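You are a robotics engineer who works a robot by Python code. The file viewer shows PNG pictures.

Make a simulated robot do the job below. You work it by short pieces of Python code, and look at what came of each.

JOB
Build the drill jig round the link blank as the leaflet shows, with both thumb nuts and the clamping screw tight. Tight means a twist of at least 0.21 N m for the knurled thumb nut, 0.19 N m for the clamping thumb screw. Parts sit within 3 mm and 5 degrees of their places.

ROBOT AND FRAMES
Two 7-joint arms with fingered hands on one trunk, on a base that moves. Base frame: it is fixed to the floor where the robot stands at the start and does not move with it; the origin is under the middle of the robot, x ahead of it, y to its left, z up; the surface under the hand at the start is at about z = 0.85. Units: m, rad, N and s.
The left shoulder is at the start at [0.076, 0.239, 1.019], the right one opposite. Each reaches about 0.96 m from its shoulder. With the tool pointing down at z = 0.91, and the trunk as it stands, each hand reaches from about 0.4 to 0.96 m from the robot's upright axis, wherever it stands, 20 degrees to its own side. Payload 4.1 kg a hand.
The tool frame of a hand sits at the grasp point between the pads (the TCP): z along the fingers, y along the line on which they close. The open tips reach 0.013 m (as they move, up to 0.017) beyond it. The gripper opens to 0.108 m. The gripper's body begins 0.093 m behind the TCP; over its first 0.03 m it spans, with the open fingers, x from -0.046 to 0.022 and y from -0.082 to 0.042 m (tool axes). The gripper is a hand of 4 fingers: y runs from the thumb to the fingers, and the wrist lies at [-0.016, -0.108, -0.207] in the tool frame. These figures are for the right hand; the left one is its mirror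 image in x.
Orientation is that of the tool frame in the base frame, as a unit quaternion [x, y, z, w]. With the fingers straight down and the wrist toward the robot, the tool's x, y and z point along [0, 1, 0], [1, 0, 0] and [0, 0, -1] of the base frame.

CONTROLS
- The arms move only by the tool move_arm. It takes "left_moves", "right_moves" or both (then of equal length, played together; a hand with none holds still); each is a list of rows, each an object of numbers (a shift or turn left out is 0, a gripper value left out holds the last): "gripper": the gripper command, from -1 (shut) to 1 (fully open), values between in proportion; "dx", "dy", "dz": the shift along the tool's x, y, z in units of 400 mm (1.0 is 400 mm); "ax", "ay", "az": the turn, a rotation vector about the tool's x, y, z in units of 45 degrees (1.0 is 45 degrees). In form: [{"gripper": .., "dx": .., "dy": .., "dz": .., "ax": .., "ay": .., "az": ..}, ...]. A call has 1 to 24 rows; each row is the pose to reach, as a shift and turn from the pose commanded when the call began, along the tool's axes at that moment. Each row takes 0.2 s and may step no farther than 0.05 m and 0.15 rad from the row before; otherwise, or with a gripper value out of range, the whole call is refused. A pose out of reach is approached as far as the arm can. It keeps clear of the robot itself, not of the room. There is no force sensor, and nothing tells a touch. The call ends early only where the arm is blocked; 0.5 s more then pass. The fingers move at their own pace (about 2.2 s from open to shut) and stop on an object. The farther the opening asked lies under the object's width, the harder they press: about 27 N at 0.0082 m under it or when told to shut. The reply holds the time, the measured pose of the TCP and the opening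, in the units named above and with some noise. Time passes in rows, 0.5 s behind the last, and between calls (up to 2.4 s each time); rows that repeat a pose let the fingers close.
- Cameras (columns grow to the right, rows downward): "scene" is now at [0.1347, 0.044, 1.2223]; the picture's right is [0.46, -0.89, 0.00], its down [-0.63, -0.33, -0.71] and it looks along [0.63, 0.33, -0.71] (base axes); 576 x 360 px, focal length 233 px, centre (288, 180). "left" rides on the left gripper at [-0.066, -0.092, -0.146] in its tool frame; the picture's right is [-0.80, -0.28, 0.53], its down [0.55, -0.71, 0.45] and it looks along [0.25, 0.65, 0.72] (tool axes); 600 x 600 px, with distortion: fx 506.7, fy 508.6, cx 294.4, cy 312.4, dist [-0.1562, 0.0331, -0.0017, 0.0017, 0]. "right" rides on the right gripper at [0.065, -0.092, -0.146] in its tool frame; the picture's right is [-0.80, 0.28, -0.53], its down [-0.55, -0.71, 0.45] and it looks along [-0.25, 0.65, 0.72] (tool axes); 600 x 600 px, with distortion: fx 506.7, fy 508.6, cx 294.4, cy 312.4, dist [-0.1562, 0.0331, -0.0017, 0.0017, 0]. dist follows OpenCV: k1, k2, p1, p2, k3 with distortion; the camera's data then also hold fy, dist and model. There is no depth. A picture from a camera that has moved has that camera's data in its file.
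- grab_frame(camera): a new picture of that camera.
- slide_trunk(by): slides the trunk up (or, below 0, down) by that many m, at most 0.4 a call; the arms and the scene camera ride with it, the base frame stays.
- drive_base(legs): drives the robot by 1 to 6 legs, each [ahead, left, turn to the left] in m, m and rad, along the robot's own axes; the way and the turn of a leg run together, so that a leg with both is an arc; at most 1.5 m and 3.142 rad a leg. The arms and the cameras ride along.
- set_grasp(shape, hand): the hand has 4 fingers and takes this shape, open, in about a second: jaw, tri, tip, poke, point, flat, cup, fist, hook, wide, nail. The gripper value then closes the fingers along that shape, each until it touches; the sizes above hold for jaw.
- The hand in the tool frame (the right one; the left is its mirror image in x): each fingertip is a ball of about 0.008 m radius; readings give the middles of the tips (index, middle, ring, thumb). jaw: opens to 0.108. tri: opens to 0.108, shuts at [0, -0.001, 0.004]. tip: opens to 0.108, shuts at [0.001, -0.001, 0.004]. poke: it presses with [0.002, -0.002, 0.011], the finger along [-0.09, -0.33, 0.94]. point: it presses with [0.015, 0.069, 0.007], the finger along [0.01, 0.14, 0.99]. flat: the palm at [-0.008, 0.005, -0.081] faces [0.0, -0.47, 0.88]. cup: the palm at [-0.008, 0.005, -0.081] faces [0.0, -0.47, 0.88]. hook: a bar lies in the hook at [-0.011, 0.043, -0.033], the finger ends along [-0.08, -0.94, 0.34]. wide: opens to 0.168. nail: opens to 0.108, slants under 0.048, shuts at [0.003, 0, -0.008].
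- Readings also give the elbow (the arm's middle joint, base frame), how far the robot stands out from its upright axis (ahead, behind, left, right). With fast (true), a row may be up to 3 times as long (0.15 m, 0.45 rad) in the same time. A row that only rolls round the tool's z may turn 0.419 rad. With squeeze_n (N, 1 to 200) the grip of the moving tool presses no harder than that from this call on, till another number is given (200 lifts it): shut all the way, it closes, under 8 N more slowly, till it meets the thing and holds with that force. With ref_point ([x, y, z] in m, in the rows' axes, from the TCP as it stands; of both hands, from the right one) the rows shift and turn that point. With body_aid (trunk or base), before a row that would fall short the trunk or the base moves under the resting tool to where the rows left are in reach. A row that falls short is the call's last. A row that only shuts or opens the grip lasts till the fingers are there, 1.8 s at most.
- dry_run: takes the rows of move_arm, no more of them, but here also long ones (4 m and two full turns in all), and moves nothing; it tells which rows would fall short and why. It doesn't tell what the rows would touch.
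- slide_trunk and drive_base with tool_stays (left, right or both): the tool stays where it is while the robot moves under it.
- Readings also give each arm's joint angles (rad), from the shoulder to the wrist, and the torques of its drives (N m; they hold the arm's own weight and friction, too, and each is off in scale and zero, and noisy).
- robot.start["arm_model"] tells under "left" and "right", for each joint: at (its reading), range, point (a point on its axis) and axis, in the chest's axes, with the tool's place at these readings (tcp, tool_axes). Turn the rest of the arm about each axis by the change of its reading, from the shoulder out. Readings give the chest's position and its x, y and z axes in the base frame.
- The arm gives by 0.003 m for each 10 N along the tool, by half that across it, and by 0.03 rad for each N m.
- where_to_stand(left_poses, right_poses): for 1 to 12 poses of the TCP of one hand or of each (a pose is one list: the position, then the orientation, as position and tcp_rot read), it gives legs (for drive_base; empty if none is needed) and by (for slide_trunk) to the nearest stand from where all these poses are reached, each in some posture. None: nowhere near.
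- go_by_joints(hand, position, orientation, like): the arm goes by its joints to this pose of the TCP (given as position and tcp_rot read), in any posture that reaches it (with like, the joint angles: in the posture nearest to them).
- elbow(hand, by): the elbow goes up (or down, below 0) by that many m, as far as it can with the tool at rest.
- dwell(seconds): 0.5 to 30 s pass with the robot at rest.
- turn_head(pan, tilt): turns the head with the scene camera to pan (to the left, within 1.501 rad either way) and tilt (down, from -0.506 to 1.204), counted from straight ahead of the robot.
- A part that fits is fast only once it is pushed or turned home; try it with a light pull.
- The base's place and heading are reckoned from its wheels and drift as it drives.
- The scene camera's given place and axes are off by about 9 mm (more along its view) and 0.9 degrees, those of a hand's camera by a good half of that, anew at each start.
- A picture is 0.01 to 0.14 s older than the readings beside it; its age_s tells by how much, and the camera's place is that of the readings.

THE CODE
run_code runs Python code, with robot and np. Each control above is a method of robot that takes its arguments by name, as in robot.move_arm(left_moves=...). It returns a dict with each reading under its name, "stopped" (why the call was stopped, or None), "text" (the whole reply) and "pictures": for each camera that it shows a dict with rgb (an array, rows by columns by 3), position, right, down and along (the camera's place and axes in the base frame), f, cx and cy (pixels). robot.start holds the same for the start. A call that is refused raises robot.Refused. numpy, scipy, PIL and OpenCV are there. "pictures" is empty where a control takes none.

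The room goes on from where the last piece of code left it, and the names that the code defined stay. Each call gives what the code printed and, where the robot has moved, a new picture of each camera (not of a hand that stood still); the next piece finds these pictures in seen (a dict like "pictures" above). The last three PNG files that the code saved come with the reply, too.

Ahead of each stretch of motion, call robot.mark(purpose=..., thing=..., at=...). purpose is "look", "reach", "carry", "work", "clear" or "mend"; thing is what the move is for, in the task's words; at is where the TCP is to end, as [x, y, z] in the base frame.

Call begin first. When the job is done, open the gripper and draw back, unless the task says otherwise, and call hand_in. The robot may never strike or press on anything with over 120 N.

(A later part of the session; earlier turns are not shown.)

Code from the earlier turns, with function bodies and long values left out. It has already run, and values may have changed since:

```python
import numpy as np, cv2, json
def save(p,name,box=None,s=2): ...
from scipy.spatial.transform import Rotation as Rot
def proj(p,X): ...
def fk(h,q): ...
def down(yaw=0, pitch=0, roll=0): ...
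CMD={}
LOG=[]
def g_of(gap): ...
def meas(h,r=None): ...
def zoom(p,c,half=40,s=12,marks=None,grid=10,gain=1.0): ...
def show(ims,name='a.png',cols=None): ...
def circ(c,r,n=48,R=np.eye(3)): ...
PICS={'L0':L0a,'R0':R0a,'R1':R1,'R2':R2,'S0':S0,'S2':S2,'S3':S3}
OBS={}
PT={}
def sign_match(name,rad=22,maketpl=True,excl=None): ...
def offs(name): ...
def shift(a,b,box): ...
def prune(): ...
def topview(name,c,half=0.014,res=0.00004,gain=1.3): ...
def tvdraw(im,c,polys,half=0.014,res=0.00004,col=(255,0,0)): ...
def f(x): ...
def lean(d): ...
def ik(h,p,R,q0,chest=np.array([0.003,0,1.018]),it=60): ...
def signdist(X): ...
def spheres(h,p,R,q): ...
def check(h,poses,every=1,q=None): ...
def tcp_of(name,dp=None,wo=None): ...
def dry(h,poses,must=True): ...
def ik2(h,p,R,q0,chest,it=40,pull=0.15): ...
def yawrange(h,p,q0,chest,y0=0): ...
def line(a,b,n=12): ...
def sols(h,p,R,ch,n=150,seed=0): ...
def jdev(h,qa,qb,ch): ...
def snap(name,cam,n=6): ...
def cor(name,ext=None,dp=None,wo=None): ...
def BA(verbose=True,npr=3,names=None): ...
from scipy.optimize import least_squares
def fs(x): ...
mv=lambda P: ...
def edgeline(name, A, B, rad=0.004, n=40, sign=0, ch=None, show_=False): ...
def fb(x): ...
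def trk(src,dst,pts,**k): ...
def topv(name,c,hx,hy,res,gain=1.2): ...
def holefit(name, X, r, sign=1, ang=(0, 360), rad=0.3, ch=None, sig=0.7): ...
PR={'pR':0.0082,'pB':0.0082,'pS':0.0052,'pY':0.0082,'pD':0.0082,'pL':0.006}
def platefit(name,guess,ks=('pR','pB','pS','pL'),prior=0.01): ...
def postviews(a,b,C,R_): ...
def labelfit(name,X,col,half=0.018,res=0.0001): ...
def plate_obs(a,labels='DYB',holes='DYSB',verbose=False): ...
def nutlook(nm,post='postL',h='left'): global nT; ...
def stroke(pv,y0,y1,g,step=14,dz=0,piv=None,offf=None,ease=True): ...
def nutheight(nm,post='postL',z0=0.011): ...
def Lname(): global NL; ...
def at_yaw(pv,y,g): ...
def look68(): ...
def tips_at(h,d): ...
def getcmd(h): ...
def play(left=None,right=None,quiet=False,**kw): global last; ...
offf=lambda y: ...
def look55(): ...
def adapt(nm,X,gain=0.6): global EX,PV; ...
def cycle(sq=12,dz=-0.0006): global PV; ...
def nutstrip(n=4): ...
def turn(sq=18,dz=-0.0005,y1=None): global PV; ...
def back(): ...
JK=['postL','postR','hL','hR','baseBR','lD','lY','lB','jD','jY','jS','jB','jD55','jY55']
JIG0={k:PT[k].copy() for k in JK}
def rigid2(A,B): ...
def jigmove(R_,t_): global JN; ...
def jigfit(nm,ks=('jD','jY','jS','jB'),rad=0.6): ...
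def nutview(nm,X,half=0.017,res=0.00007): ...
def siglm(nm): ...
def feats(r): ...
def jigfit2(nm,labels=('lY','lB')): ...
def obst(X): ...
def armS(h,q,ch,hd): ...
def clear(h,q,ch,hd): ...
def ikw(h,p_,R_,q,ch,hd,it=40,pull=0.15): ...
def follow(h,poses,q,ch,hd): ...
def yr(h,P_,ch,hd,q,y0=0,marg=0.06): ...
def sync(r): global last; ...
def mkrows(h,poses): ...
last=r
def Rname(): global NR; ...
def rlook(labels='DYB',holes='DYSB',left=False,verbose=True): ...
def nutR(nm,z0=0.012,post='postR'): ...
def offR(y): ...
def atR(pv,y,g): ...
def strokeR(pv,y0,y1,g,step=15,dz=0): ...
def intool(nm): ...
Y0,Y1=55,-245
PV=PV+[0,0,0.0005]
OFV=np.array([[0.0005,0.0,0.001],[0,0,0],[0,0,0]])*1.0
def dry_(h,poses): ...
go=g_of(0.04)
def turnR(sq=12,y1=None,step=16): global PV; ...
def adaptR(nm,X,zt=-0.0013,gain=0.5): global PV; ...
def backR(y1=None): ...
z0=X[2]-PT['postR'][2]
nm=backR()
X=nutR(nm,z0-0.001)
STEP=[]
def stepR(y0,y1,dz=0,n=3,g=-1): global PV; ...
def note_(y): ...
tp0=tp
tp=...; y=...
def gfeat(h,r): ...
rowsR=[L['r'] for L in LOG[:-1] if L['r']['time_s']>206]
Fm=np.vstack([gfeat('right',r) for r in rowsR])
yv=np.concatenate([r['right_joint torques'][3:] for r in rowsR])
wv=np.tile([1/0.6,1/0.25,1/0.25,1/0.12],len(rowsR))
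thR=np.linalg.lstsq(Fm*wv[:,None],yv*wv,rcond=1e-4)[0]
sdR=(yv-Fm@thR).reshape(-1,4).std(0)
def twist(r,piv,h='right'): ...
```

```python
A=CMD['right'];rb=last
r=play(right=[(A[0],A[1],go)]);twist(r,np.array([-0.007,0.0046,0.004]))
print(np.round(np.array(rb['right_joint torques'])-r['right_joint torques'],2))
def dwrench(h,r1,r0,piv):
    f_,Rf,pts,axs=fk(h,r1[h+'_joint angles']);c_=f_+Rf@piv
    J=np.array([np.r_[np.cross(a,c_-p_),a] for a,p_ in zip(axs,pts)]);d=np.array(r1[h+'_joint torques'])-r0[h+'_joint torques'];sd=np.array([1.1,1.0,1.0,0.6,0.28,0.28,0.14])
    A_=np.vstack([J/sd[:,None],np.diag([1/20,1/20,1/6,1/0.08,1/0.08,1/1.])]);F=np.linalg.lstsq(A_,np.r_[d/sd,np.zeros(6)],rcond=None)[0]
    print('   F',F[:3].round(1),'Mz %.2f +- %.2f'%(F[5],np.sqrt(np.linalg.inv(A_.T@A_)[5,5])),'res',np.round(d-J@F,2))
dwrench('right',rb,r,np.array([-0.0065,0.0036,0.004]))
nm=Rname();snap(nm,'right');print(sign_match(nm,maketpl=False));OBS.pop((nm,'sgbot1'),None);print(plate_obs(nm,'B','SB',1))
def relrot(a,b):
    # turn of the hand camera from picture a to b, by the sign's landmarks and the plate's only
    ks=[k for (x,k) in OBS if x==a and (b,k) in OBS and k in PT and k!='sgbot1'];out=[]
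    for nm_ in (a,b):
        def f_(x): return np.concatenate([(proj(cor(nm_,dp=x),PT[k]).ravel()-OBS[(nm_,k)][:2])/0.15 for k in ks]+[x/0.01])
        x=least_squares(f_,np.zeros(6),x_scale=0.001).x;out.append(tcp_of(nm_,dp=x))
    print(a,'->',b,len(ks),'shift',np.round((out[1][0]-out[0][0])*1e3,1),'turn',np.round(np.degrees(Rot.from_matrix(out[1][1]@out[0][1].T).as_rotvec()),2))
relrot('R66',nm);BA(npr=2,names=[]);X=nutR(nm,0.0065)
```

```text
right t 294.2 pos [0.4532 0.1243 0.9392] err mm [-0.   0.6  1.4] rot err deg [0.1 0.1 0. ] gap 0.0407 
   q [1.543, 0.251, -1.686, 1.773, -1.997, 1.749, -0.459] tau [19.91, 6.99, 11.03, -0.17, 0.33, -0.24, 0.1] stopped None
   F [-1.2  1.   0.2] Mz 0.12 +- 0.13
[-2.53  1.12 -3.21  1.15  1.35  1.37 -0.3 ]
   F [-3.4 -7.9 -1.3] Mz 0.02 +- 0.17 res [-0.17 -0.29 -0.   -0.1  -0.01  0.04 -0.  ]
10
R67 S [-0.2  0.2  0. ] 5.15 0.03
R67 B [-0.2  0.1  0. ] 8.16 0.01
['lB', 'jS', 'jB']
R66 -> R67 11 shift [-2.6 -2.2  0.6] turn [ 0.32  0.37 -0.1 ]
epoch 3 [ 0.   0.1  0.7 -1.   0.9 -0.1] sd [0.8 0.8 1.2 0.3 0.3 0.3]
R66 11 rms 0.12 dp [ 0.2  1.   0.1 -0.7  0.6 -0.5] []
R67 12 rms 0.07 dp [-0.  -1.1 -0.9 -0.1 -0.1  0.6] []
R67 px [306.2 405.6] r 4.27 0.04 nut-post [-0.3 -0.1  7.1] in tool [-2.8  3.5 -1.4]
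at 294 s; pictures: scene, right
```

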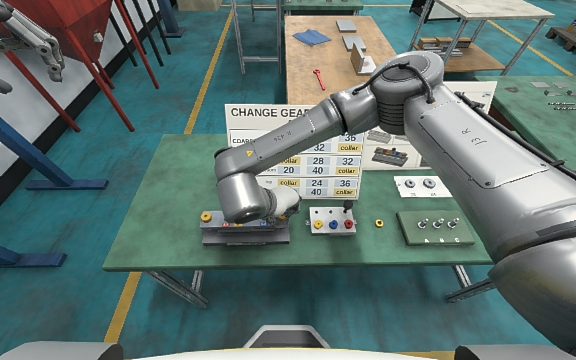

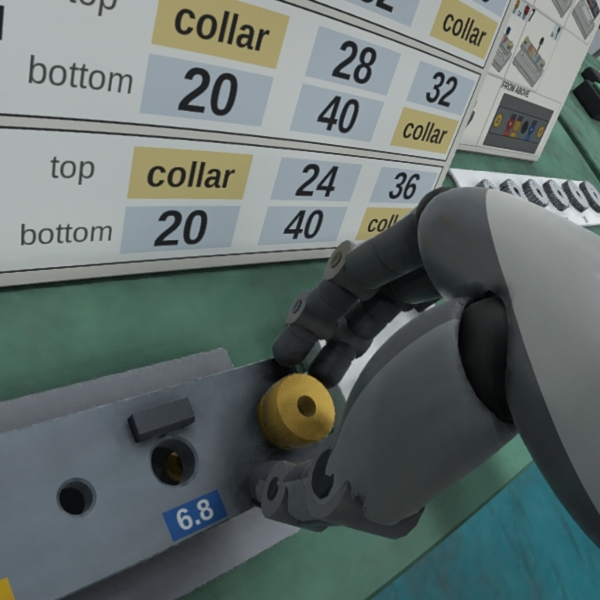

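```python
t,Rt=tcp_of(nm);PV=CMD['right'][0]+CMD['right'][1]@(Rt.T@(X-t))-offR(-45);PV[2]=CMD['right'][0][2]+0.0001-0.0004
nTr=np.array([0.0006,0.003,-0.0001]);y=25
Q=strokeR(PV,-45,y,go,step=12);d0=CMD['right'][0]-atR(PV,-45,go)[0]
Q=[(a[0]+d0*max(0,1-(i+1)/4),a[1],go) for i,a in enumerate(Q)];dry_('right',Q)
r=play(right=Q);nm=rlook();X=nutR(nm,0.0068)
```

```text
right t 296.2 pos [0.4526 0.1176 0.9377] err mm [1.3 0.2 0.3] rot err deg [ 0.  -0.4  0.2] gap 0.0419 
   q [1.714, 0.464, -1.927, 2.136, -2.519, 1.101, -1.134] tau [18.16, 5.33, 9.59, 1.2, 0.48, -1.21, 0.09] stopped None
R68 4 ['lY', 'lB', 'jD', 'jY', 'jS', 'jB'] rms 0.07 offs [ 1.6 -0.6  0.7]
R68 px [298.6 402.7] r 4.27 0.02 nut-post [-0.  -0.3  6.7] in tool [ 0.7  2.7 -1.6]
at 296 s; pictures: scene, right
```

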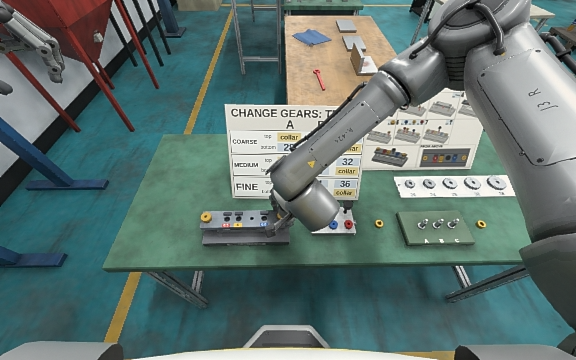

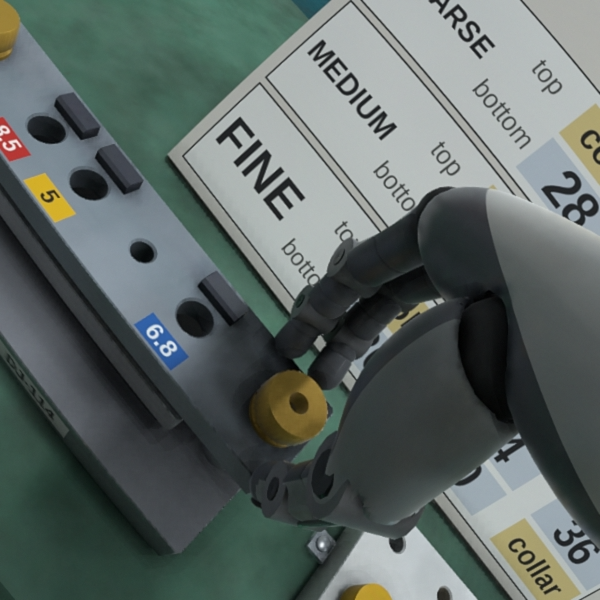

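```python
STEP=[]
def note_(y):
    r=last;nm=Rname();snap(nm,'right',4);STEP.append(nm);tp=np.array(r['right_fingertips'])[[0,1,3]]*1e3
    n=sign_match(nm,maketpl=False);OBS.pop((nm,'sgbot1'),None);g_=plate_obs(nm,'YB','YSB');BA(verbose=False)
    t,Rt=tcp_of(nm)
    print(y,nm,n,len(g_),'cam rot',np.round(np.degrees(Rot.from_matrix(Rt@CMD['right'][1].T).as_rotvec()),2),'offs',np.round(offs(nm)*1e3,1),'rot',np.round(np.degrees(Rot.from_matrix(meas('right',r)[1]@CMD['right'][1].T).as_rotvec()),1),'tau',r['right_joint torques'][4:])
    X,r_,e,uv=holefit(nm,t+Rt@np.array([0,0.003,-0.0016]),0.0043,rad=0.8);X,r_,e,uv=holefit(nm,X,0.0043);c_=Rt.T@(X-t)
    rel=tp[:,:2]-c_[:2]*1e3;print('   nut',np.round(c_*1e3,1),round(e,2),'angles',np.round(np.degrees(np.arctan2(rel[:,0],rel[:,1]))),'r',np.round(np.hypot(*rel.T),1));twist(r,c_+[0,0,0.005]);return tp
r=play(right=[atR(PV,y,-1)]*3,squeeze_n=27,quiet=True);tp0=note_(y)
tp=stepR(y,y-25,-0.0001);y-=25
show([zoom(PICS[a],(295,405),83,4,gain=1.4,grid=0) for a in STEP[-3:]])
```

```text
25 R69 4 5 cam rot [ 0.1  -0.03 -0.02] offs [ 0.9 -0.1  0.7] rot [-0.1  0.1  0.2] tau [0.52, -1.18, 0.18]
   nut [ 1.9  2.1 -1.6] 0.05 angles [  12.  -38. -173.] r [32.5 18.4 29.4]
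   F [-4.8  0.2 -0.2] Mz 0.08 +- 0.12
0 R70 7 3 cam rot [-0.29  0.16  0.29] offs [5.4 4.5 1. ] rot [-0.2  0.1  0.3] tau [-0.82, -2.31, 1.41]
   nut [-0.1  0.3 -1.6] 0.45 angles [  24. -130.  173.] r [24.4 14.6  8.3]
   F [-1.3 12.4 -2.3] Mz -0.92 +- 0.12
at 299 s; pictures: scene, right, a.png
```

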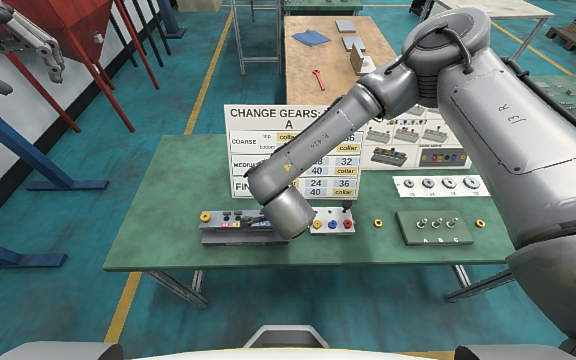

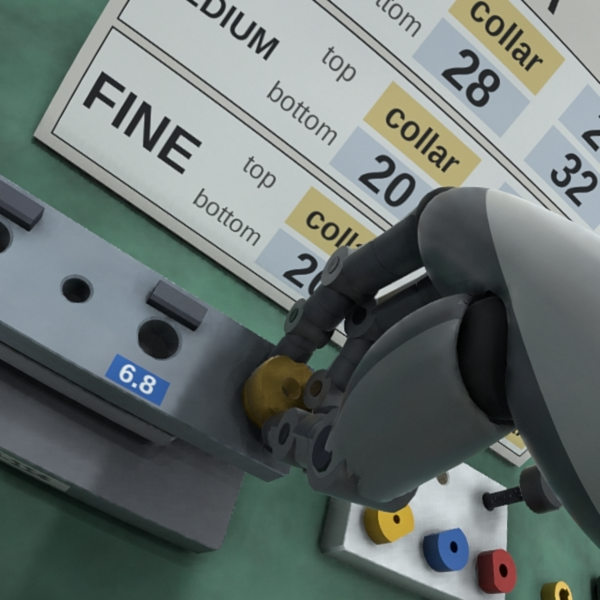

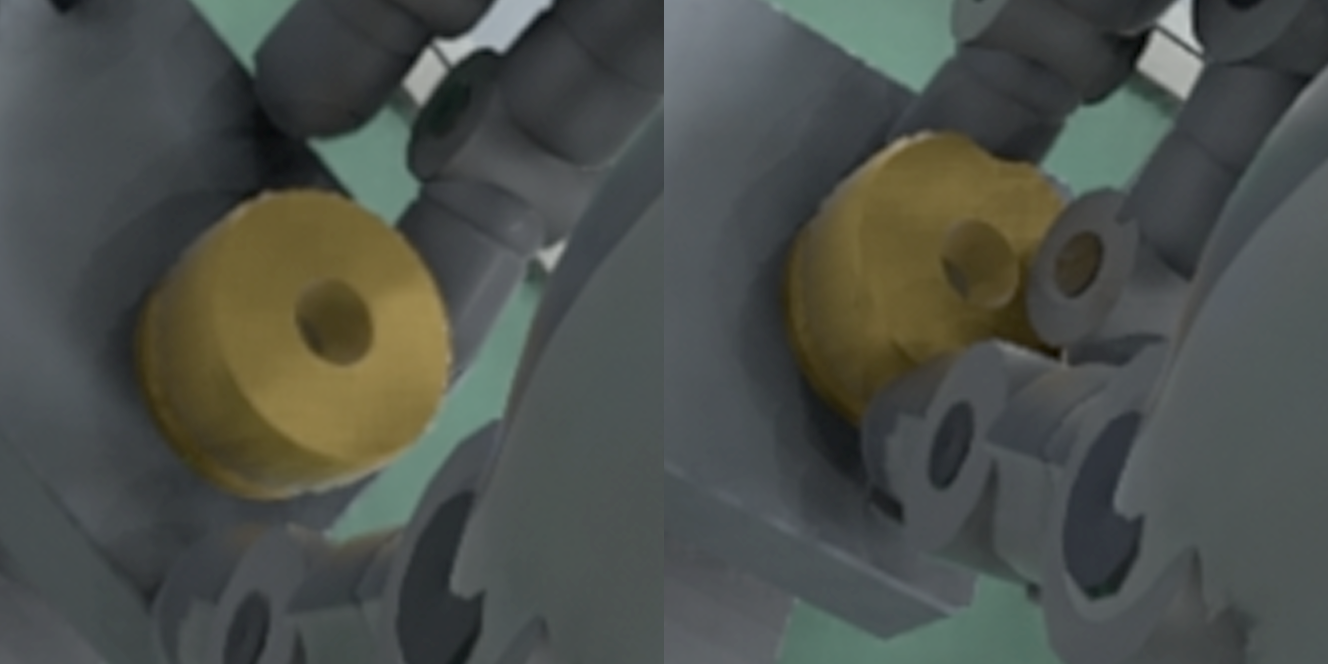

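```python
for a in ['R68','R69','R70']:
    r=PICS[a]['r'];print(a,r['time_s'],r['right_finger_gap'],np.round(np.array(r['right_fingertips'])*1e3,1).tolist(),r['right_joint torques'],r['right_joint angles'])
ln=Lname();snap(ln,'left');sign_match(ln,maketpl=False);snap('S32','scene');pl=cor(ln)
show([zoom(pl,proj(pl,PT['postR']).ravel()+[-25,-15],45,10,gain=1.4,grid=0),zoom(PICS['R70'],(310,390),90,5,gain=1.8,grid=0)])
save(PICS['R69'],'b.png')
dwrench('right',PICS['R70']['r'],PICS['R68']['r'],np.array([0.005,0.007,0.004]))
twist(PICS['R70']['r'],np.array([0.005,0.007,0.004]))
f_,Rf,pts,axs=fk('right',last['right_joint angles']);print(np.round([np.r_[np.cross(a,f_-p_),a] for a,p_ in zip(axs,pts)],2))
print(np.array(last['right_joint torques'][3:])-gfeat('right',last)@thR)
```

```text
R68 296.2 0.0419 [[9.3, 32.7, 5.1], [-9.6, 28.2, 3.9], [-26.5, -8.2, -60.2], [-2.2, -27.8, 3.3]] [18.16, 5.33, 9.59, 1.2, 0.48, -1.21, 0.09] [1.714, 0.464, -1.927, 2.136, -2.519, 1.101, -1.134]
R69 297.5 0.0337 [[8.9, 33.9, 5.6], [-9.4, 16.7, 4.7], [-26.5, -8.2, -60.2], [-1.9, -27.0, 2.6]] [18.26, 5.11, 9.94, 1.47, 0.52, -1.18, 0.18] [1.716, 0.466, -1.929, 2.133, -2.512, 1.096, -1.138]
R70 298.8 0.0108 [[9.9, 22.6, 3.7], [-11.3, -9.0, -3.9], [-27.0, -6.0, -69.8], [0.9, -7.9, 0.4]] [21.5, 4.93, 13.99, -1.84, -0.82, -2.31, 1.41] [1.651, 0.379, -1.833, 2.063, -2.328, 1.4, -0.894]
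   F [ 3.1 10.4  1.5] Mz -1.10 +- 0.16 res [ 1.04  0.49 -0.3  -0.31  0.18 -0.19  0.  ]
   F [-1.2 12.4 -2.4] Mz -1.01 +- 0.12
[[ 0.3   0.11  0.36 -0.   -0.96  0.29]
 [ 0.35 -0.3   0.12  0.08 -0.29 -0.95]
 [-0.01  0.42  0.26  0.99 -0.05  0.1 ]
 [-0.42 -0.05  0.   -0.06  0.53  0.85]
 [-0.2  -0.13 -0.04 -0.38  0.77 -0.51]
 [ 0.14 -0.18  0.06 -0.63 -0.62 -0.47]
 [ 0.01  0.04  0.01  0.6  -0.01 -0.8 ]]
[-1.1118 -0.6761 -2.1938  1.1795]
at 299 s; pictures: a.png, b.png
```

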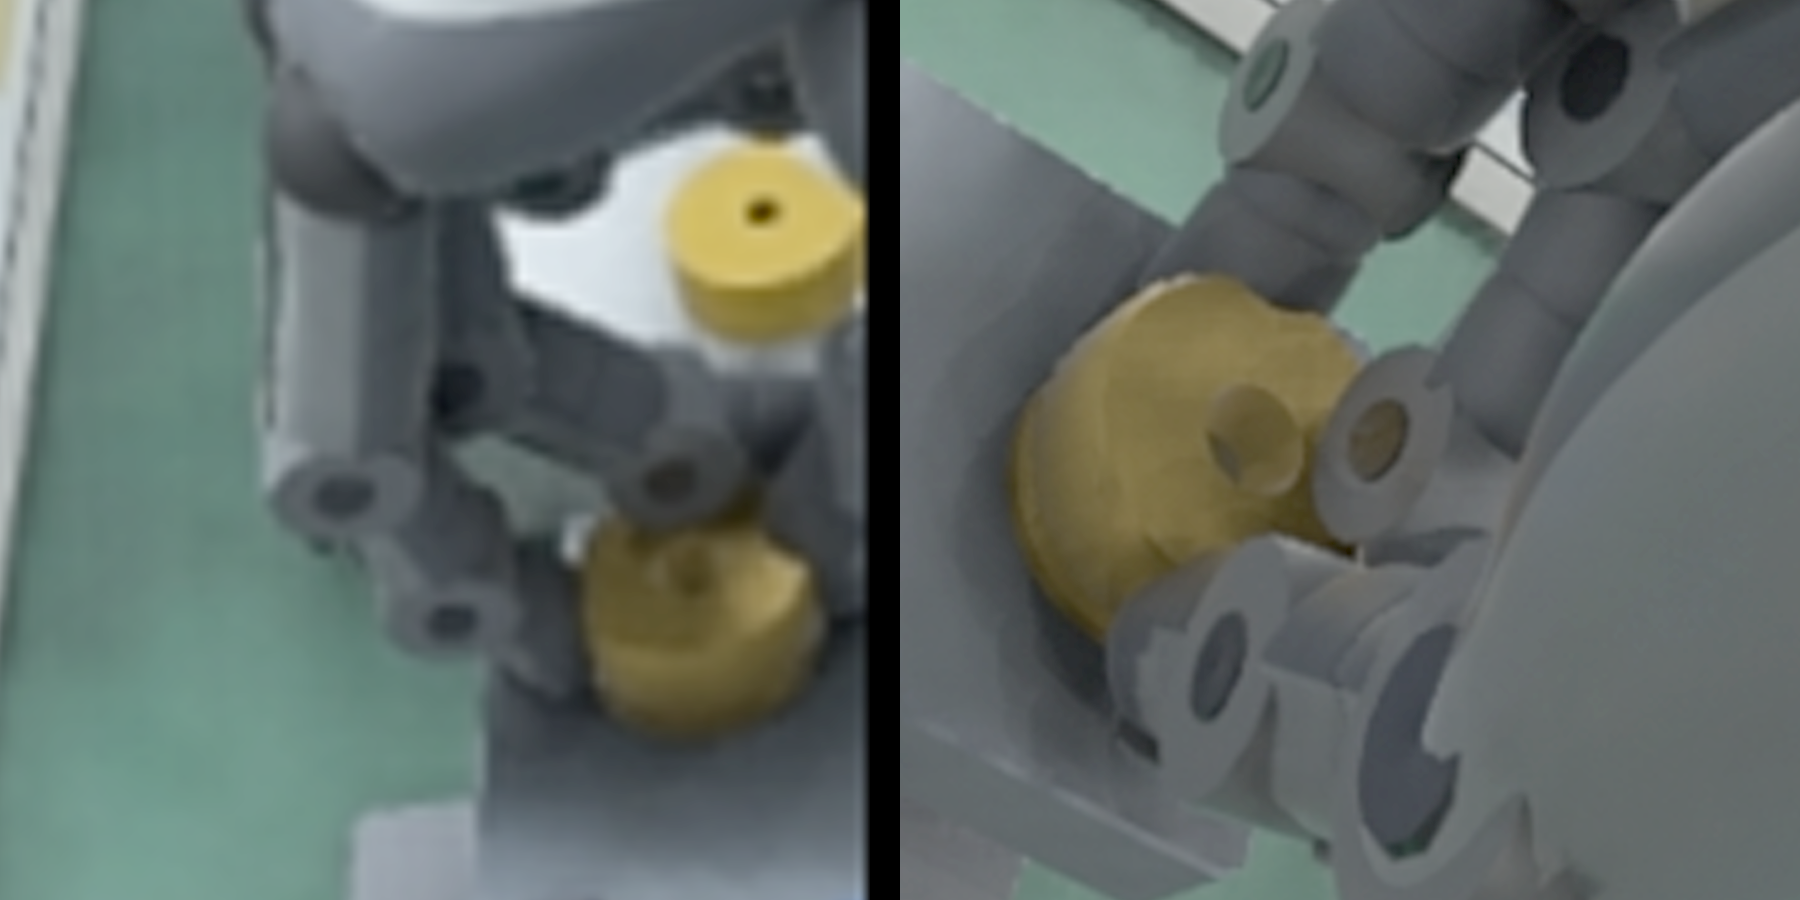

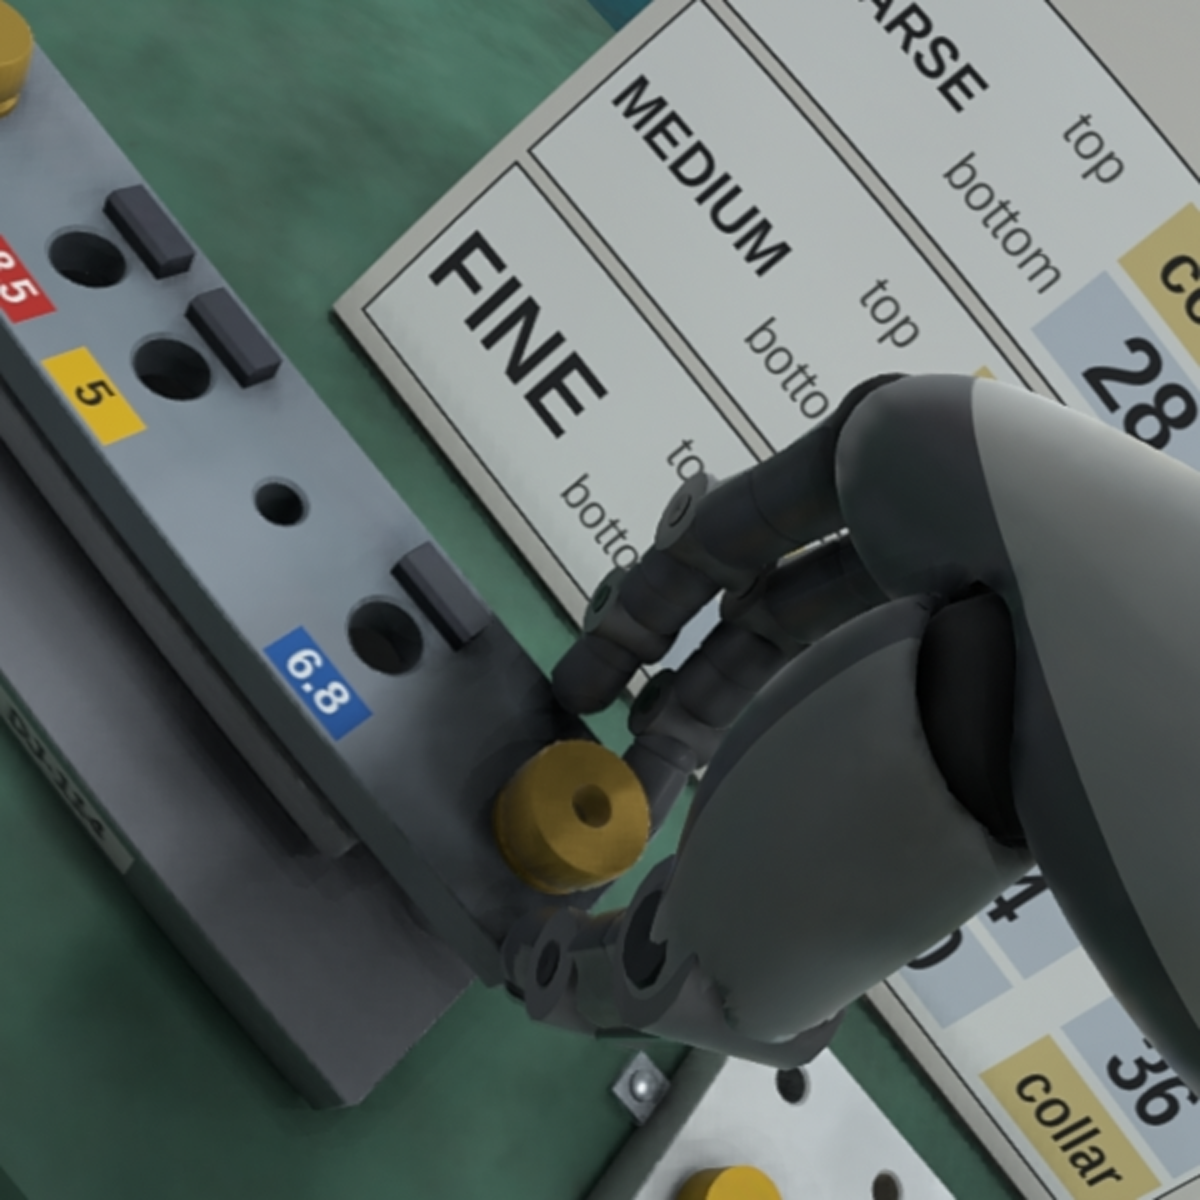

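```python
A=CMD['right'];rb=last;na=STEP[-1]
r=play(right=[(A[0]+[0,0,0.0015],A[1],g_of(0.046))]);print(np.round(np.array(r['right_fingertips'])*1e3,1).tolist())
def fullw(h,r1,r0,piv,pm=0.5):
    f_,Rf,pts,axs=fk(h,r1[h+'_joint angles']);c_=f_+Rf@piv
    J=np.array([np.r_[np.cross(a,c_-p_),a] for a,p_ in zip(axs,pts)]);d=np.array(r1[h+'_joint torques'])-r0[h+'_joint torques'];sd=np.array([1.1,1.0,1.0,0.6,0.28,0.28,0.14])
    A_=np.vstack([J/sd[:,None],np.diag([1/30,1/30,1/30,1/pm,1/pm,1/2.])]);F=np.linalg.lstsq(A_,np.r_[d/sd,np.zeros(6)],rcond=None)[0]
    print('   W',F.round(2),'sd',np.sqrt(np.diag(np.linalg.inv(A_.T@A_))).round(2),'res',np.round(d-J@F,2))
for pm in (0.1,0.5): fullw('right',rb,r,np.array([0.005,0.007,0.004]),pm)
nm=Rname();snap(nm,'right');sign_match(nm,maketpl=False);OBS.pop((nm,'sgbot1'),None);print(plate_obs(nm,'YB','YSB',1));relrot(na,nm);BA(npr=2,names=[]);X=nutR(nm,0.0065)
```

```text
right t 299.5 pos [0.4487 0.1189 0.9392] err mm [-2.1  0.3  0.4] rot err deg [-0.3  0.3  0.2] gap 0.0162 
   q [1.655, 0.375, -1.829, 2.058, -2.321, 1.401, -0.894] tau [21.67, 8.86, 11.45, -2.22, -0.88, 0.46, 0.35] stopped None
[[9.0, 23.4, 3.8], [-11.1, -9.8, -6.9], [-26.8, -6.6, -67.7], [-0.4, -13.2, 1.8]]
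   W [-3.97 11.38 -4.09  0.01  0.01 -0.94] sd [1.06 1.09 2.37 0.1  0.1  0.17] res [ 1.53  0.63 -1.15 -0.03  0.07 -0.27  0.02]
   W [-3.36 10.44 -3.61  0.23  0.26 -0.8 ] sd [1.42 1.87 2.46 0.39 0.4  0.27] res [ 1.46  0.25 -1.1  -0.04  0.07 -0.2   0.02]
R71 S [3.2 1.5 0. ] 5.1 0.05
R71 B [3.4 1.6 0. ] 8.11 0.04
['jS', 'jB']
R70 -> R71 7 shift [-5.   0.3  3.6] turn [-0.33 -0.06 -0.58]
epoch 3 [-0.2  0.   0.5 -1.3  0.8 -0.1] sd [0.7 0.8 1.1 0.3 0.3 0.3]
L43 16 rms 0.13 dp [ 0.4  1.1 -0.4  0.1  0.7  0.4] []
R71 7 rms 0.34 dp [-2.3  1.7 -0.2  0.   2.3 -1.2] []
R71 px [289.5 380.7] r 3.92 0.18 nut-post [0.  0.  6.6] in tool [ 5.8 11.2  1.6]
at 300 s; pictures: scene, right
```

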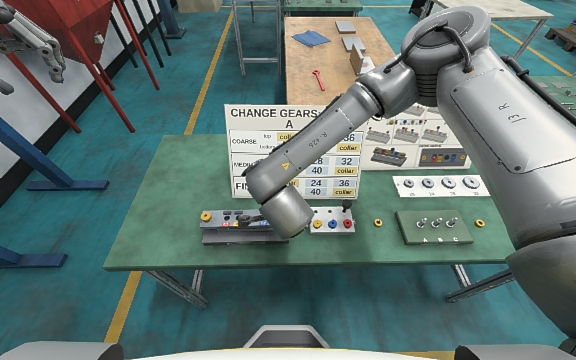

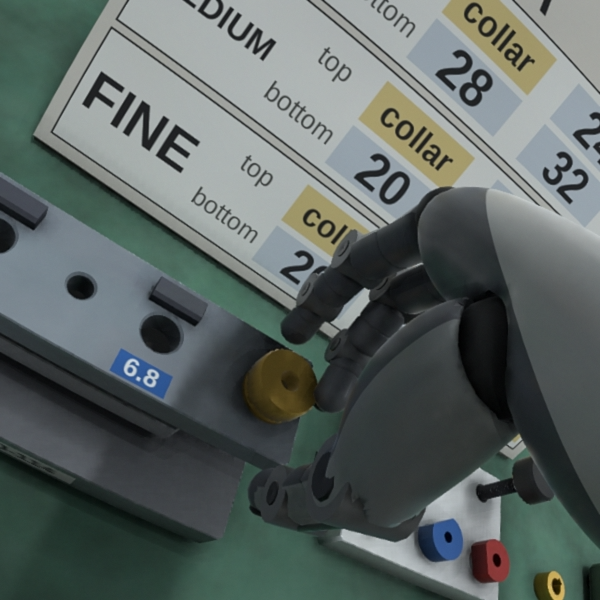

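```python
for a in ['R70','R71','L43']:
    for k in JK: OBS.pop((a,k),None)
ln=Lname();snap(ln,'left');sign_match(ln,maketpl=False)
for a in ('L43',ln):
    for k in ['sgA0','sgB1','sgB2','sgB3','sgH1']: OBS.pop((a,k),None)
BA(npr=4,names=[]);print(offs('R70'),offs('R71'))
def jigfit3(nms,guess=(0,0,0)):
    A_,B_=[],[]
    for nm in nms:
        p=cor(nm);H,W=p['rgb'].shape[:2]
        for k in ['jD','jY','jS','jB','nutL']:
            r0_=PR.get('p'+k[1],0.0043) if k!='nutL' else 0.0043;X0=PT[k]+np.array(guess)*np.clip((0.33-PT[k][1])/0.2,0,1);u=proj(p,circ(X0,r0_*1.1,8))
            if u.min()<0 or u[:,0].max()>W-1 or u[:,1].max()>H-1: continue
            Y,r_,e,uv=holefit(nm,X0,r0_,rad=0.5);Y,r_,e,uv=holefit(nm,Y,r0_,rad=0.25)
            if e<0.2 and abs(r_-r0_)<0.0005: A_.append(PT[k]);B_.append(Y);print('  ',nm,k,np.round((Y-PT[k])[:2]*1e3,1))
    R_,t_=rigid2(A_,B_);print('jig n',len(A_),'from start: postL',np.round((R_@PT['postL']+t_-JIG0['postL'])*1e3,1),'postR',np.round((R_@PT['postR']+t_-JIG0['postR'])*1e3,1),'res',np.round(np.abs(np.array(A_)@R_.T+t_-B_).max()*1e3,2));return R_,t_
jigfit3(['R70','L43'],(0.001,0,0));R_,t_=jigfit3(['R71',ln],(0.003,0.0015,0))
pl=cor(ln);show([zoom(pl,proj(pl,PT['postR']).ravel()+[-25,-15],45,10,gain=1.4,grid=0),zoom(PICS['R71'],(310,390),90,5,gain=1.8,grid=0)])
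```

```text
epoch 3 [-0.3  0.3  0.4 -1.4  0.8 -0.1] sd [0.7 0.8 1.1 0.3 0.3 0.3]
R70 6 rms 0.10 dp [-0.7  0.3  0.   0.2  0.5 -0.4] []
L43 13 rms 0.11 dp [ 0.3  0.7 -0.5  0.2  0.7  0.3] []
R71 5 rms 0.21 dp [-2.9  1.1 -0.3  0.3  1.7 -0.5] []
L44 12 rms 0.12 dp [ 0.3  2.1  0.8 -0.1  0.3  0.3] []
[0.005  0.0044 0.0011] [ 0.0093  0.0045 -0.0009]
   R70 jS [0.5 0.1]
   R70 jB [0.5 0.1]
   L43 jD [ 0.2 -0.2]
   L43 jY [ 0.3 -0.2]
   L43 jS [ 0.4 -0.2]
   L43 jB [ 0.4 -0.3]
   L43 nutL [0.1 0.4]
jig n 7 from start: postL [-1.6  1.9 -0. ] postR [ 0.2  1.8 -0. ] res 0.45
   R71 jS [ 1.  -0.2]
   R71 jB [ 1.2 -0.1]
   L44 jD [ 0.5 -0.1]
   L44 jY [ 0.7 -0.3]
   L44 jS [ 0.8 -0.2]
   L44 jB [ 0.8 -0.3]
   L44 nutL [0.1 0.3]
jig n 7 from start: postL [-1.6  1.8 -0. ] postR [ 1.   1.8 -0. ] res 0.49
at 300 s; pictures: a.png
```

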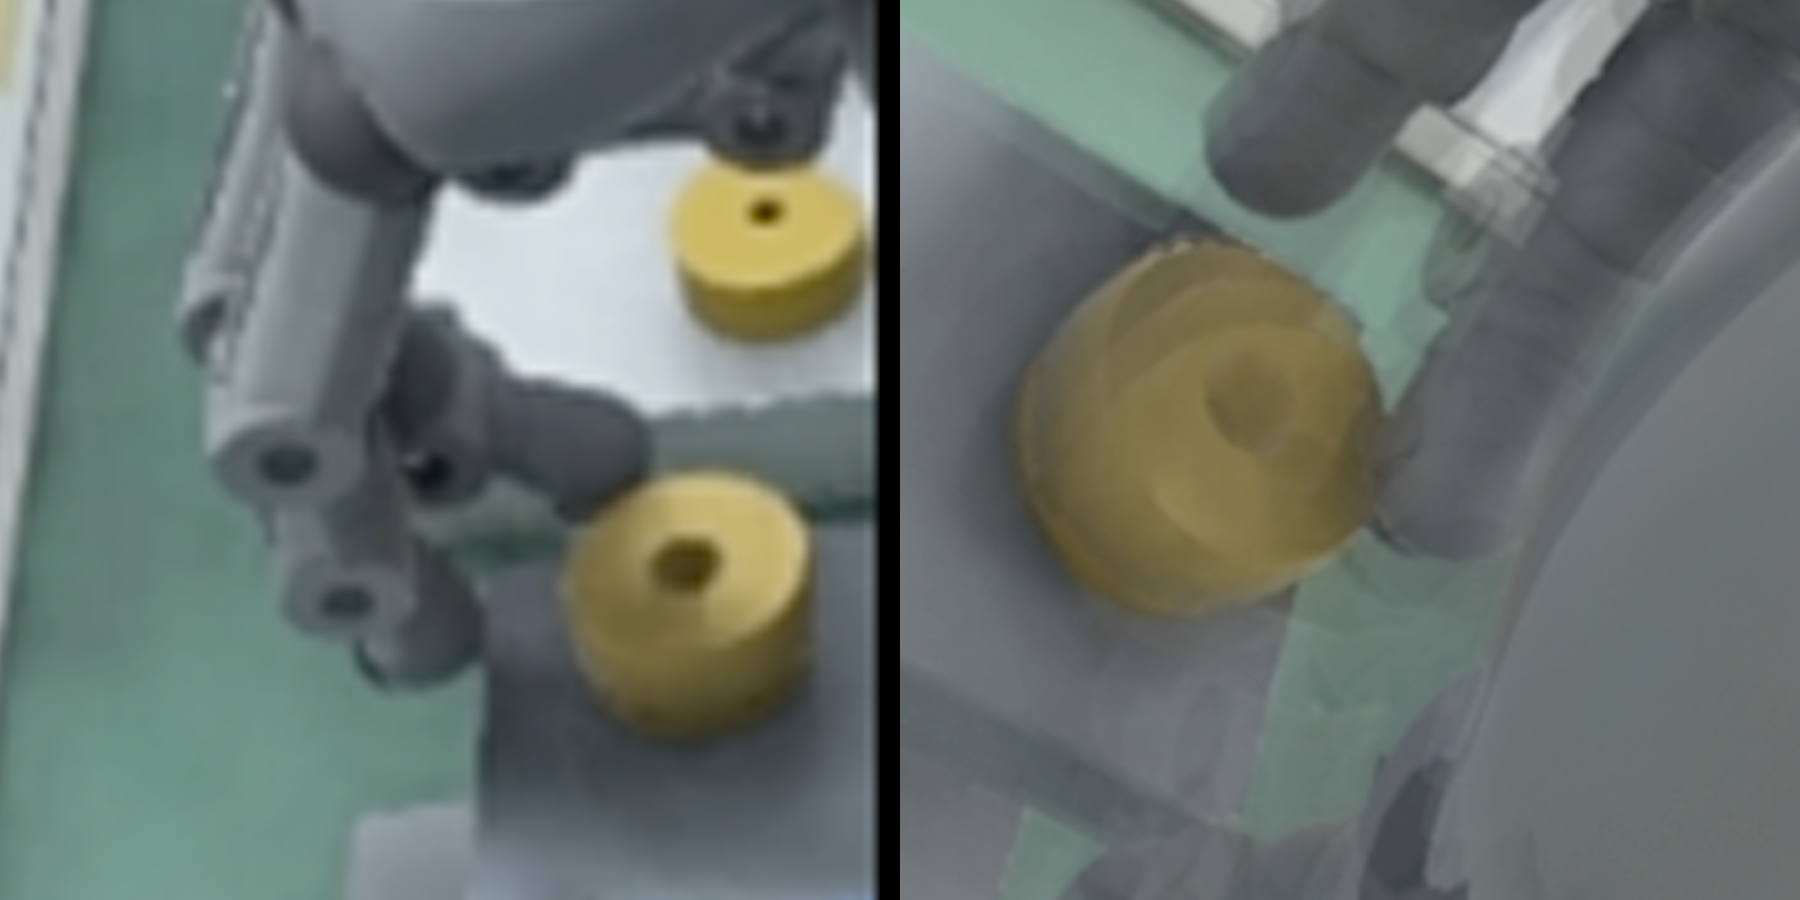

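```python
for k in list(OBS):
    if k[0]=='R71': OBS.pop(k)
nm=Rname();snap(nm,'right');sign_match(nm,maketpl=False);OBS.pop((nm,'sgbot1'),None);BA(npr=1,names=[]);print(offs(nm))
R_,t_=jigfit3([nm,ln],(0.001,0,0))
t,Rt=tcp_of(nm);print(Rt.T@(R_@PT['postR']+t_+[0,0,0.0066]-t))
show([zoom(PICS[nm],(310,400),110,4,gain=1.8,grid=0)])
```

```text
epoch 3 [-0.3  0.3  0.6 -1.4  0.8 -0.2] sd [0.7 0.8 1.1 0.3 0.3 0.3]
R72 6 rms 0.20 dp [-4.7 -0.8 -2.7 -0.9  2.6 -0.1] []
[ 0.0095  0.0043 -0.0011]
   R72 jS [ 0.9 -0.1]
   R72 jB [1.  0.1]
   L44 jD [ 0.5 -0.1]
   L44 jY [ 0.7 -0.3]
   L44 jS [ 0.8 -0.3]
   L44 jB [ 0.8 -0.3]
   L44 nutL [0.1 0.3]
jig n 7 from start: postL [-1.6  1.8 -0. ] postR [ 0.9  1.7 -0. ] res 0.43
[0.0057 0.0118 0.0016]
at 300 s; pictures: a.png
```

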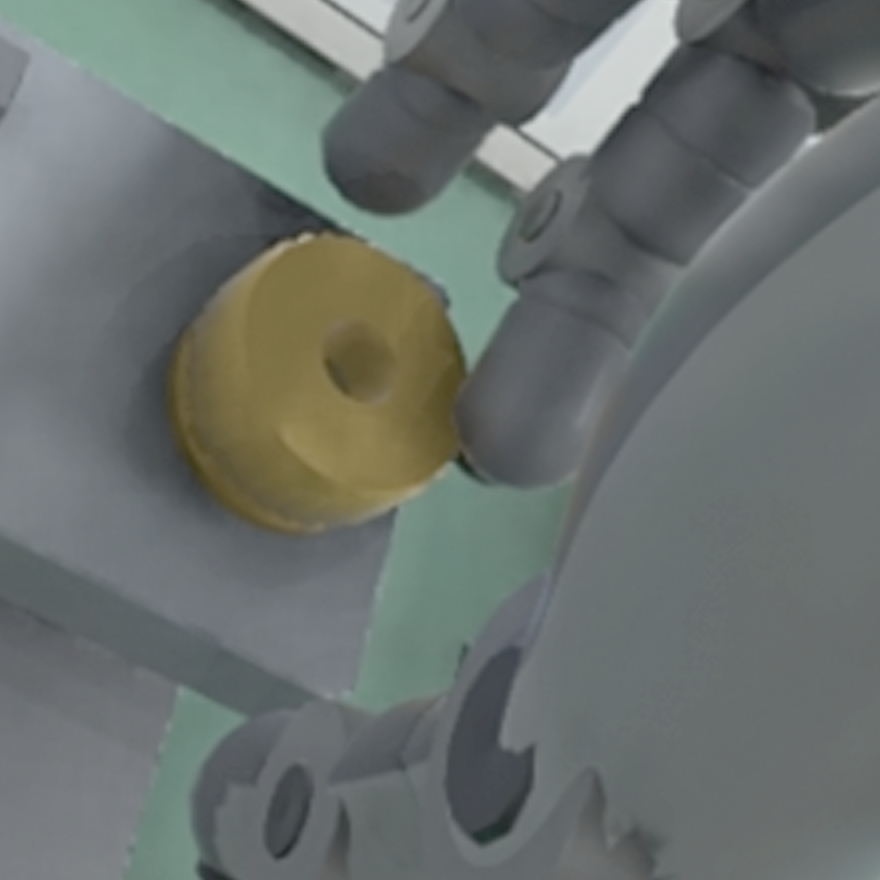

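```python
jigmove_keep=JK
if 'nutL' not in JK: JK.append('nutL')
jigmove(R_,t_)
A=CMD['right'];robot.mark(purpose='mend',thing='knurled thumb nut',at=(A[0]+[0,-0.01,0.002]).tolist())
r=play(right=[(A[0]+[-0.001,-0.005,0.0008],A[1],A[2]),(A[0]+[-0.001,-0.010,0.0015],A[1],A[2]),(A[0]+[0,-0.011,0.0015],A[1],A[2])]);print(r['right_fingertips'])
robot.grab_frame(camera='right')
nm=rlook(left=True);X=nutR(nm,0.0065);save(PICS[nm],'a.png',(150,250,450,550),3)
```

```text
right t 301.5 pos [0.4506 0.1074 0.9406] err mm [-0.2 -0.2  0.3] rot err deg [-0.3  0.2 -0.1] gap 0.0447 
   q [1.653, 0.405, -1.84, 2.082, -2.335, 1.398, -0.887] tau [21.97, 7.43, 11.89, -0.09, -0.11, 0.05, 0.28] stopped None
[[0.0083, 0.0304, 0.0035], [-0.0088, 0.0313, 0.0041], [-0.0266, -0.0073, -0.0599], [-0.0032, -0.0308, 0.0025]]
R73 7 ['lB', 'jS', 'jB'] rms 0.09 offs [ 1.4 -0.2  2.2]
R73 px [272.7 388.1] r 4.3 0.05 nut-post [-0.2 -0.4  6. ] in tool [11.8  3.4  0.5]
at 301 s; pictures: scene, right, a.png
```

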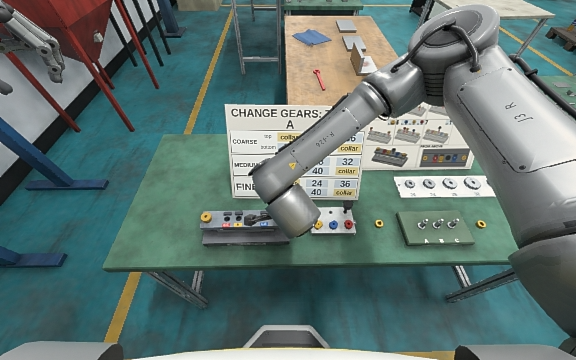

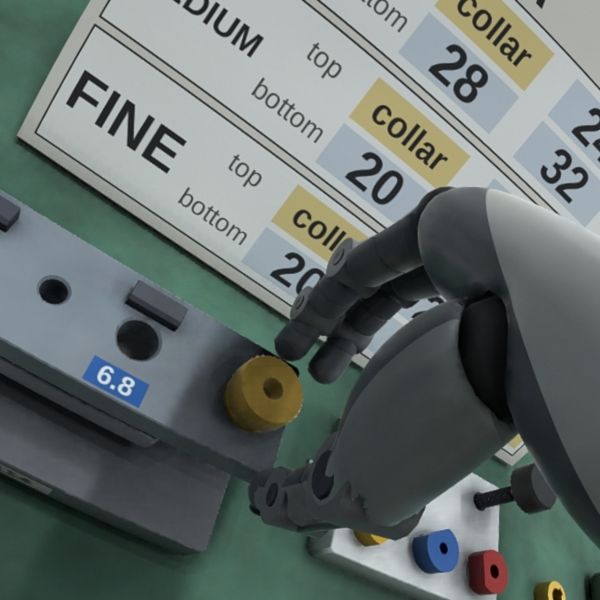

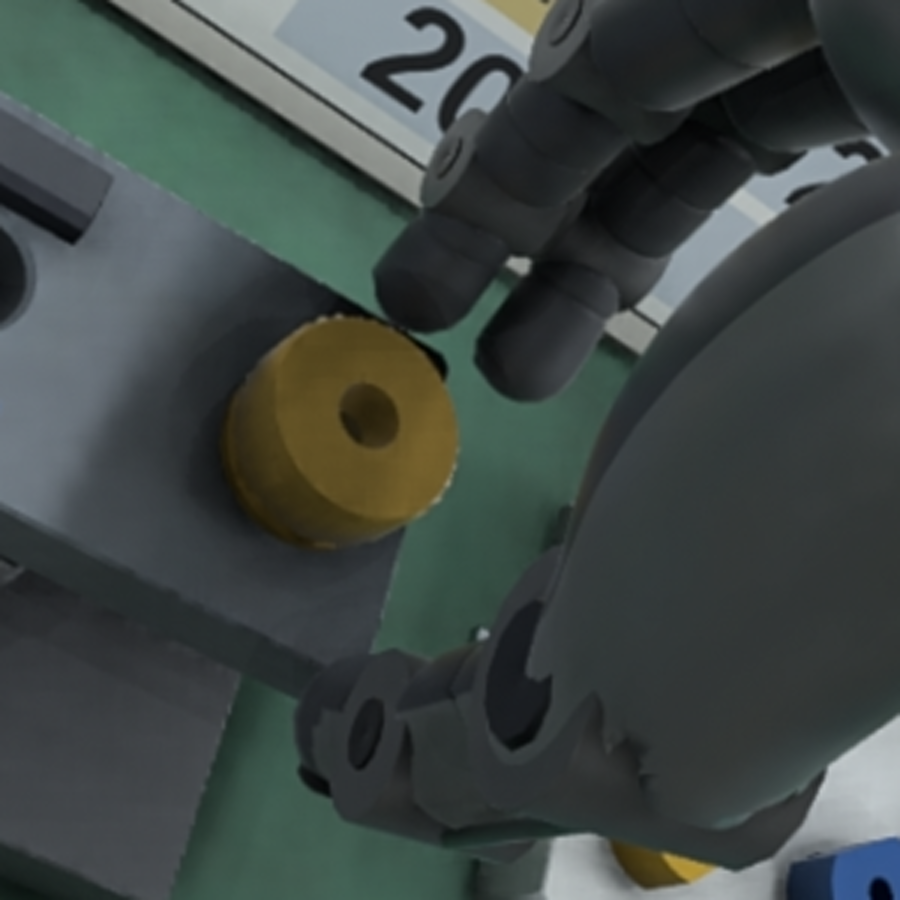

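```python
t,Rt=tcp_of(nm);Xn=np.array([*PT['postR'][:2],0.9378]);PV=Xn+offs(nm);nTr=np.array([0.0002,0.003,-0.0002]);OFV[:]=0;print(PV,atR(PV,0,0)[0]-CMD['right'][0])
y=16;A=CMD['right'];B=atR(PV,y,g_of(0.04))
robot.mark(purpose='work',thing='knurled thumb nut',at=PV.tolist())
r=play(right=[(A[0]+(B[0]-A[0])*u,down(y*u),B[2]) for u in (0.35,0.75,1)]);rfree=r
nm=rlook();X=nutR(nm,0.0063)
```

```text
[0.4545 0.1197 0.94  ] [ 0.0007  0.012  -0.0004]
right t 302.3 pos [0.4517 0.1175 0.94  ] err mm [ 0.1 -1.2  0.2] rot err deg [-0.2 -0.3 -0.1] gap 0.0401 
   q [1.688, 0.435, -1.883, 2.114, -2.445, 1.227, -1.054] tau [21.66, 8.65, 11.58, -0.2, -0.23, -0.18, 0.23] stopped None
R74 5 ['lB', 'jY', 'jS', 'jB'] rms 0.07 offs [ 2.1 -0.4  2. ]
R74 px [298.8 403.6] r 4.29 0.05 nut-post [-0.1 -0.2  6.1] in tool [-0.3  3.5  0.1]
at 302 s; pictures: scene, right
```

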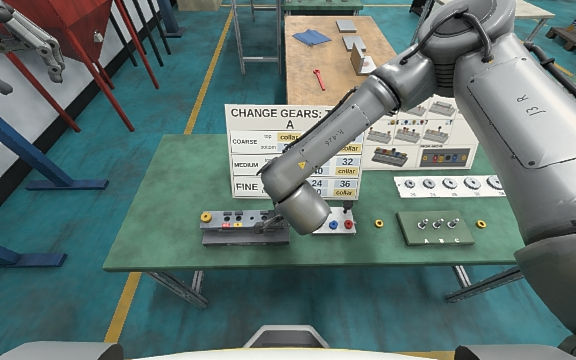

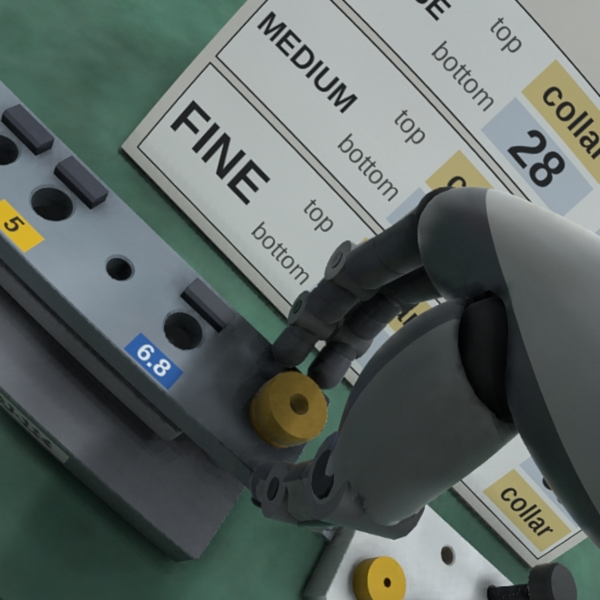

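```python
STEP=[]
def note_(y,zt=0.0):
    r=last;robot.grab_frame(camera='right');nm=Rname();snap(nm,'right',4);STEP.append(nm);tp=np.array(r['right_fingertips'])[[0,1,3]]*1e3
    n=sign_match(nm,maketpl=False);OBS.pop((nm,'sgbot1'),None);BA(verbose=False)
    t,Rt=tcp_of(nm)
    print(y,nm,n,'cam rot',np.round(np.degrees(Rot.from_matrix(Rt@CMD['right'][1].T).as_rotvec()),2),'offs',np.round(offs(nm)*1e3,1),'rot',np.round(np.degrees(Rot.from_matrix(meas('right',r)[1]@CMD['right'][1].T).as_rotvec()),1),'tau',r['right_joint torques'][4:])
    X,r_,e,uv=holefit(nm,t+Rt@np.array([0,0.003,zt]),0.0043,rad=0.8);X,r_,e,uv=holefit(nm,X,0.0043);c_=Rt.T@(X-t)
    rel=tp[:,:2]-c_[:2]*1e3;print('   nut',np.round(c_*1e3,1),round(e,2),'angles',np.round(np.degrees(np.arctan2(rel[:,0],rel[:,1]))),'r',np.round(np.hypot(*rel.T),1));twist(r,c_+[0,0,0.004]);return tp
A=CMD['right']
r=play(right=[(A[0],A[1],-1)]*2,squeeze_n=27,quiet=True);tp0=note_(y)
show([zoom(PICS[a],(295,405),83,4,gain=1.6,grid=0) for a in STEP[-3:]])
```

```text
16 R75 5 cam rot [-0.15 -0.34 -0.3 ] offs [ 1.6 -0.1  2.2] rot [-0.1 -0.3 -0.2] tau [-0.07, -0.16, 0.3]
   nut [0.1 3.3 0. ] 0.03 angles [  31.  -39. -178.] r [17.7 15.5 16.9]
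   F [-0.9 -0.3  1.5] Mz -0.08 +- 0.12
at 304 s; pictures: scene, right, a.png
```

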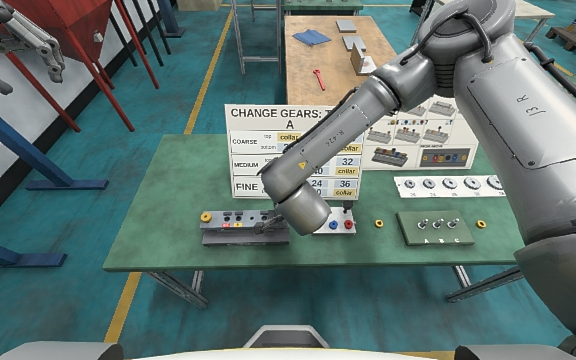

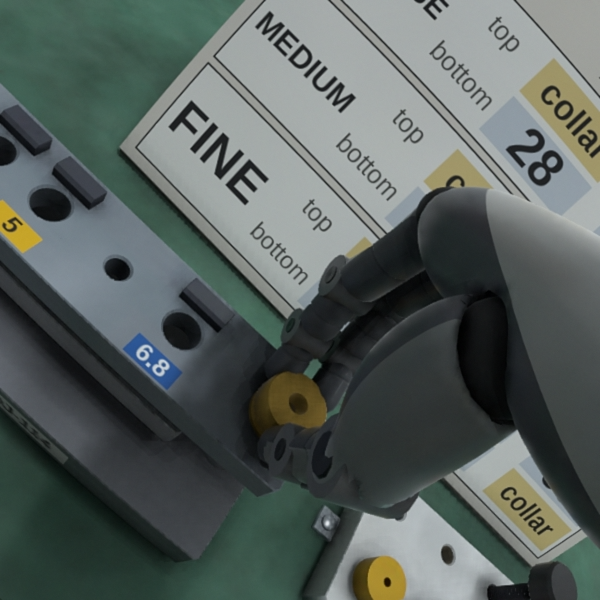

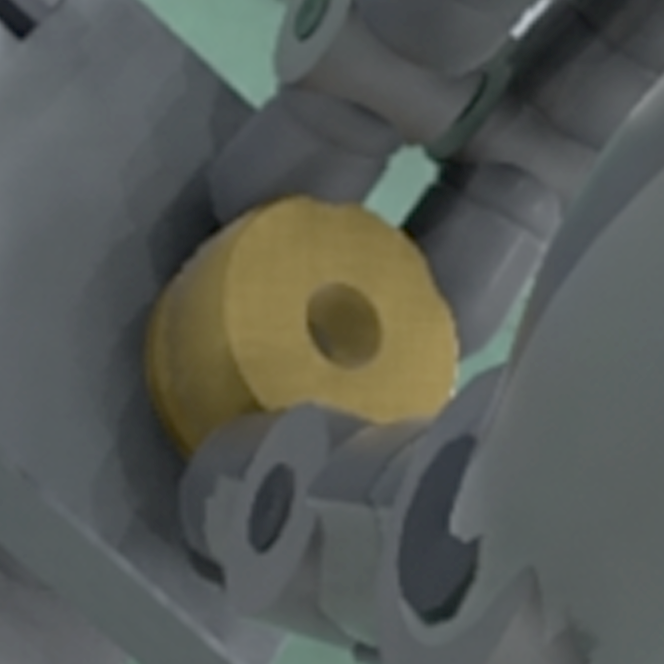

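```python
r0=last
P=[]
for u in (0.3,0.65,1):
    yy=16-20*u;p_,R_,g_=atR(PV,yy,-1);P.append((p_+R_@np.array([-0.0015,0.0015,0])*u,R_,g_))
r=play(right=P,quiet=True);y=-4;tp=note_(y)
show([zoom(PICS[a],(295,405),83,4,gain=1.6,grid=0) for a in STEP[-3:]])
```

```text
-4 R76 7 cam rot [-0.09 -0.3   0.14] offs [ 2.2 -0.7  2.4] rot [-0.2 -0.1  0.2] tau [0.01, 0.65, 0.33]
   nut [ 0.7  2.1 -0. ] 0.03 angles [  31.  -34. -176.] r [16.  16.8 18. ]
   F [ 1.3 -2.4  0.5] Mz -0.21 +- 0.12
at 305 s; pictures: scene, right, a.png
```

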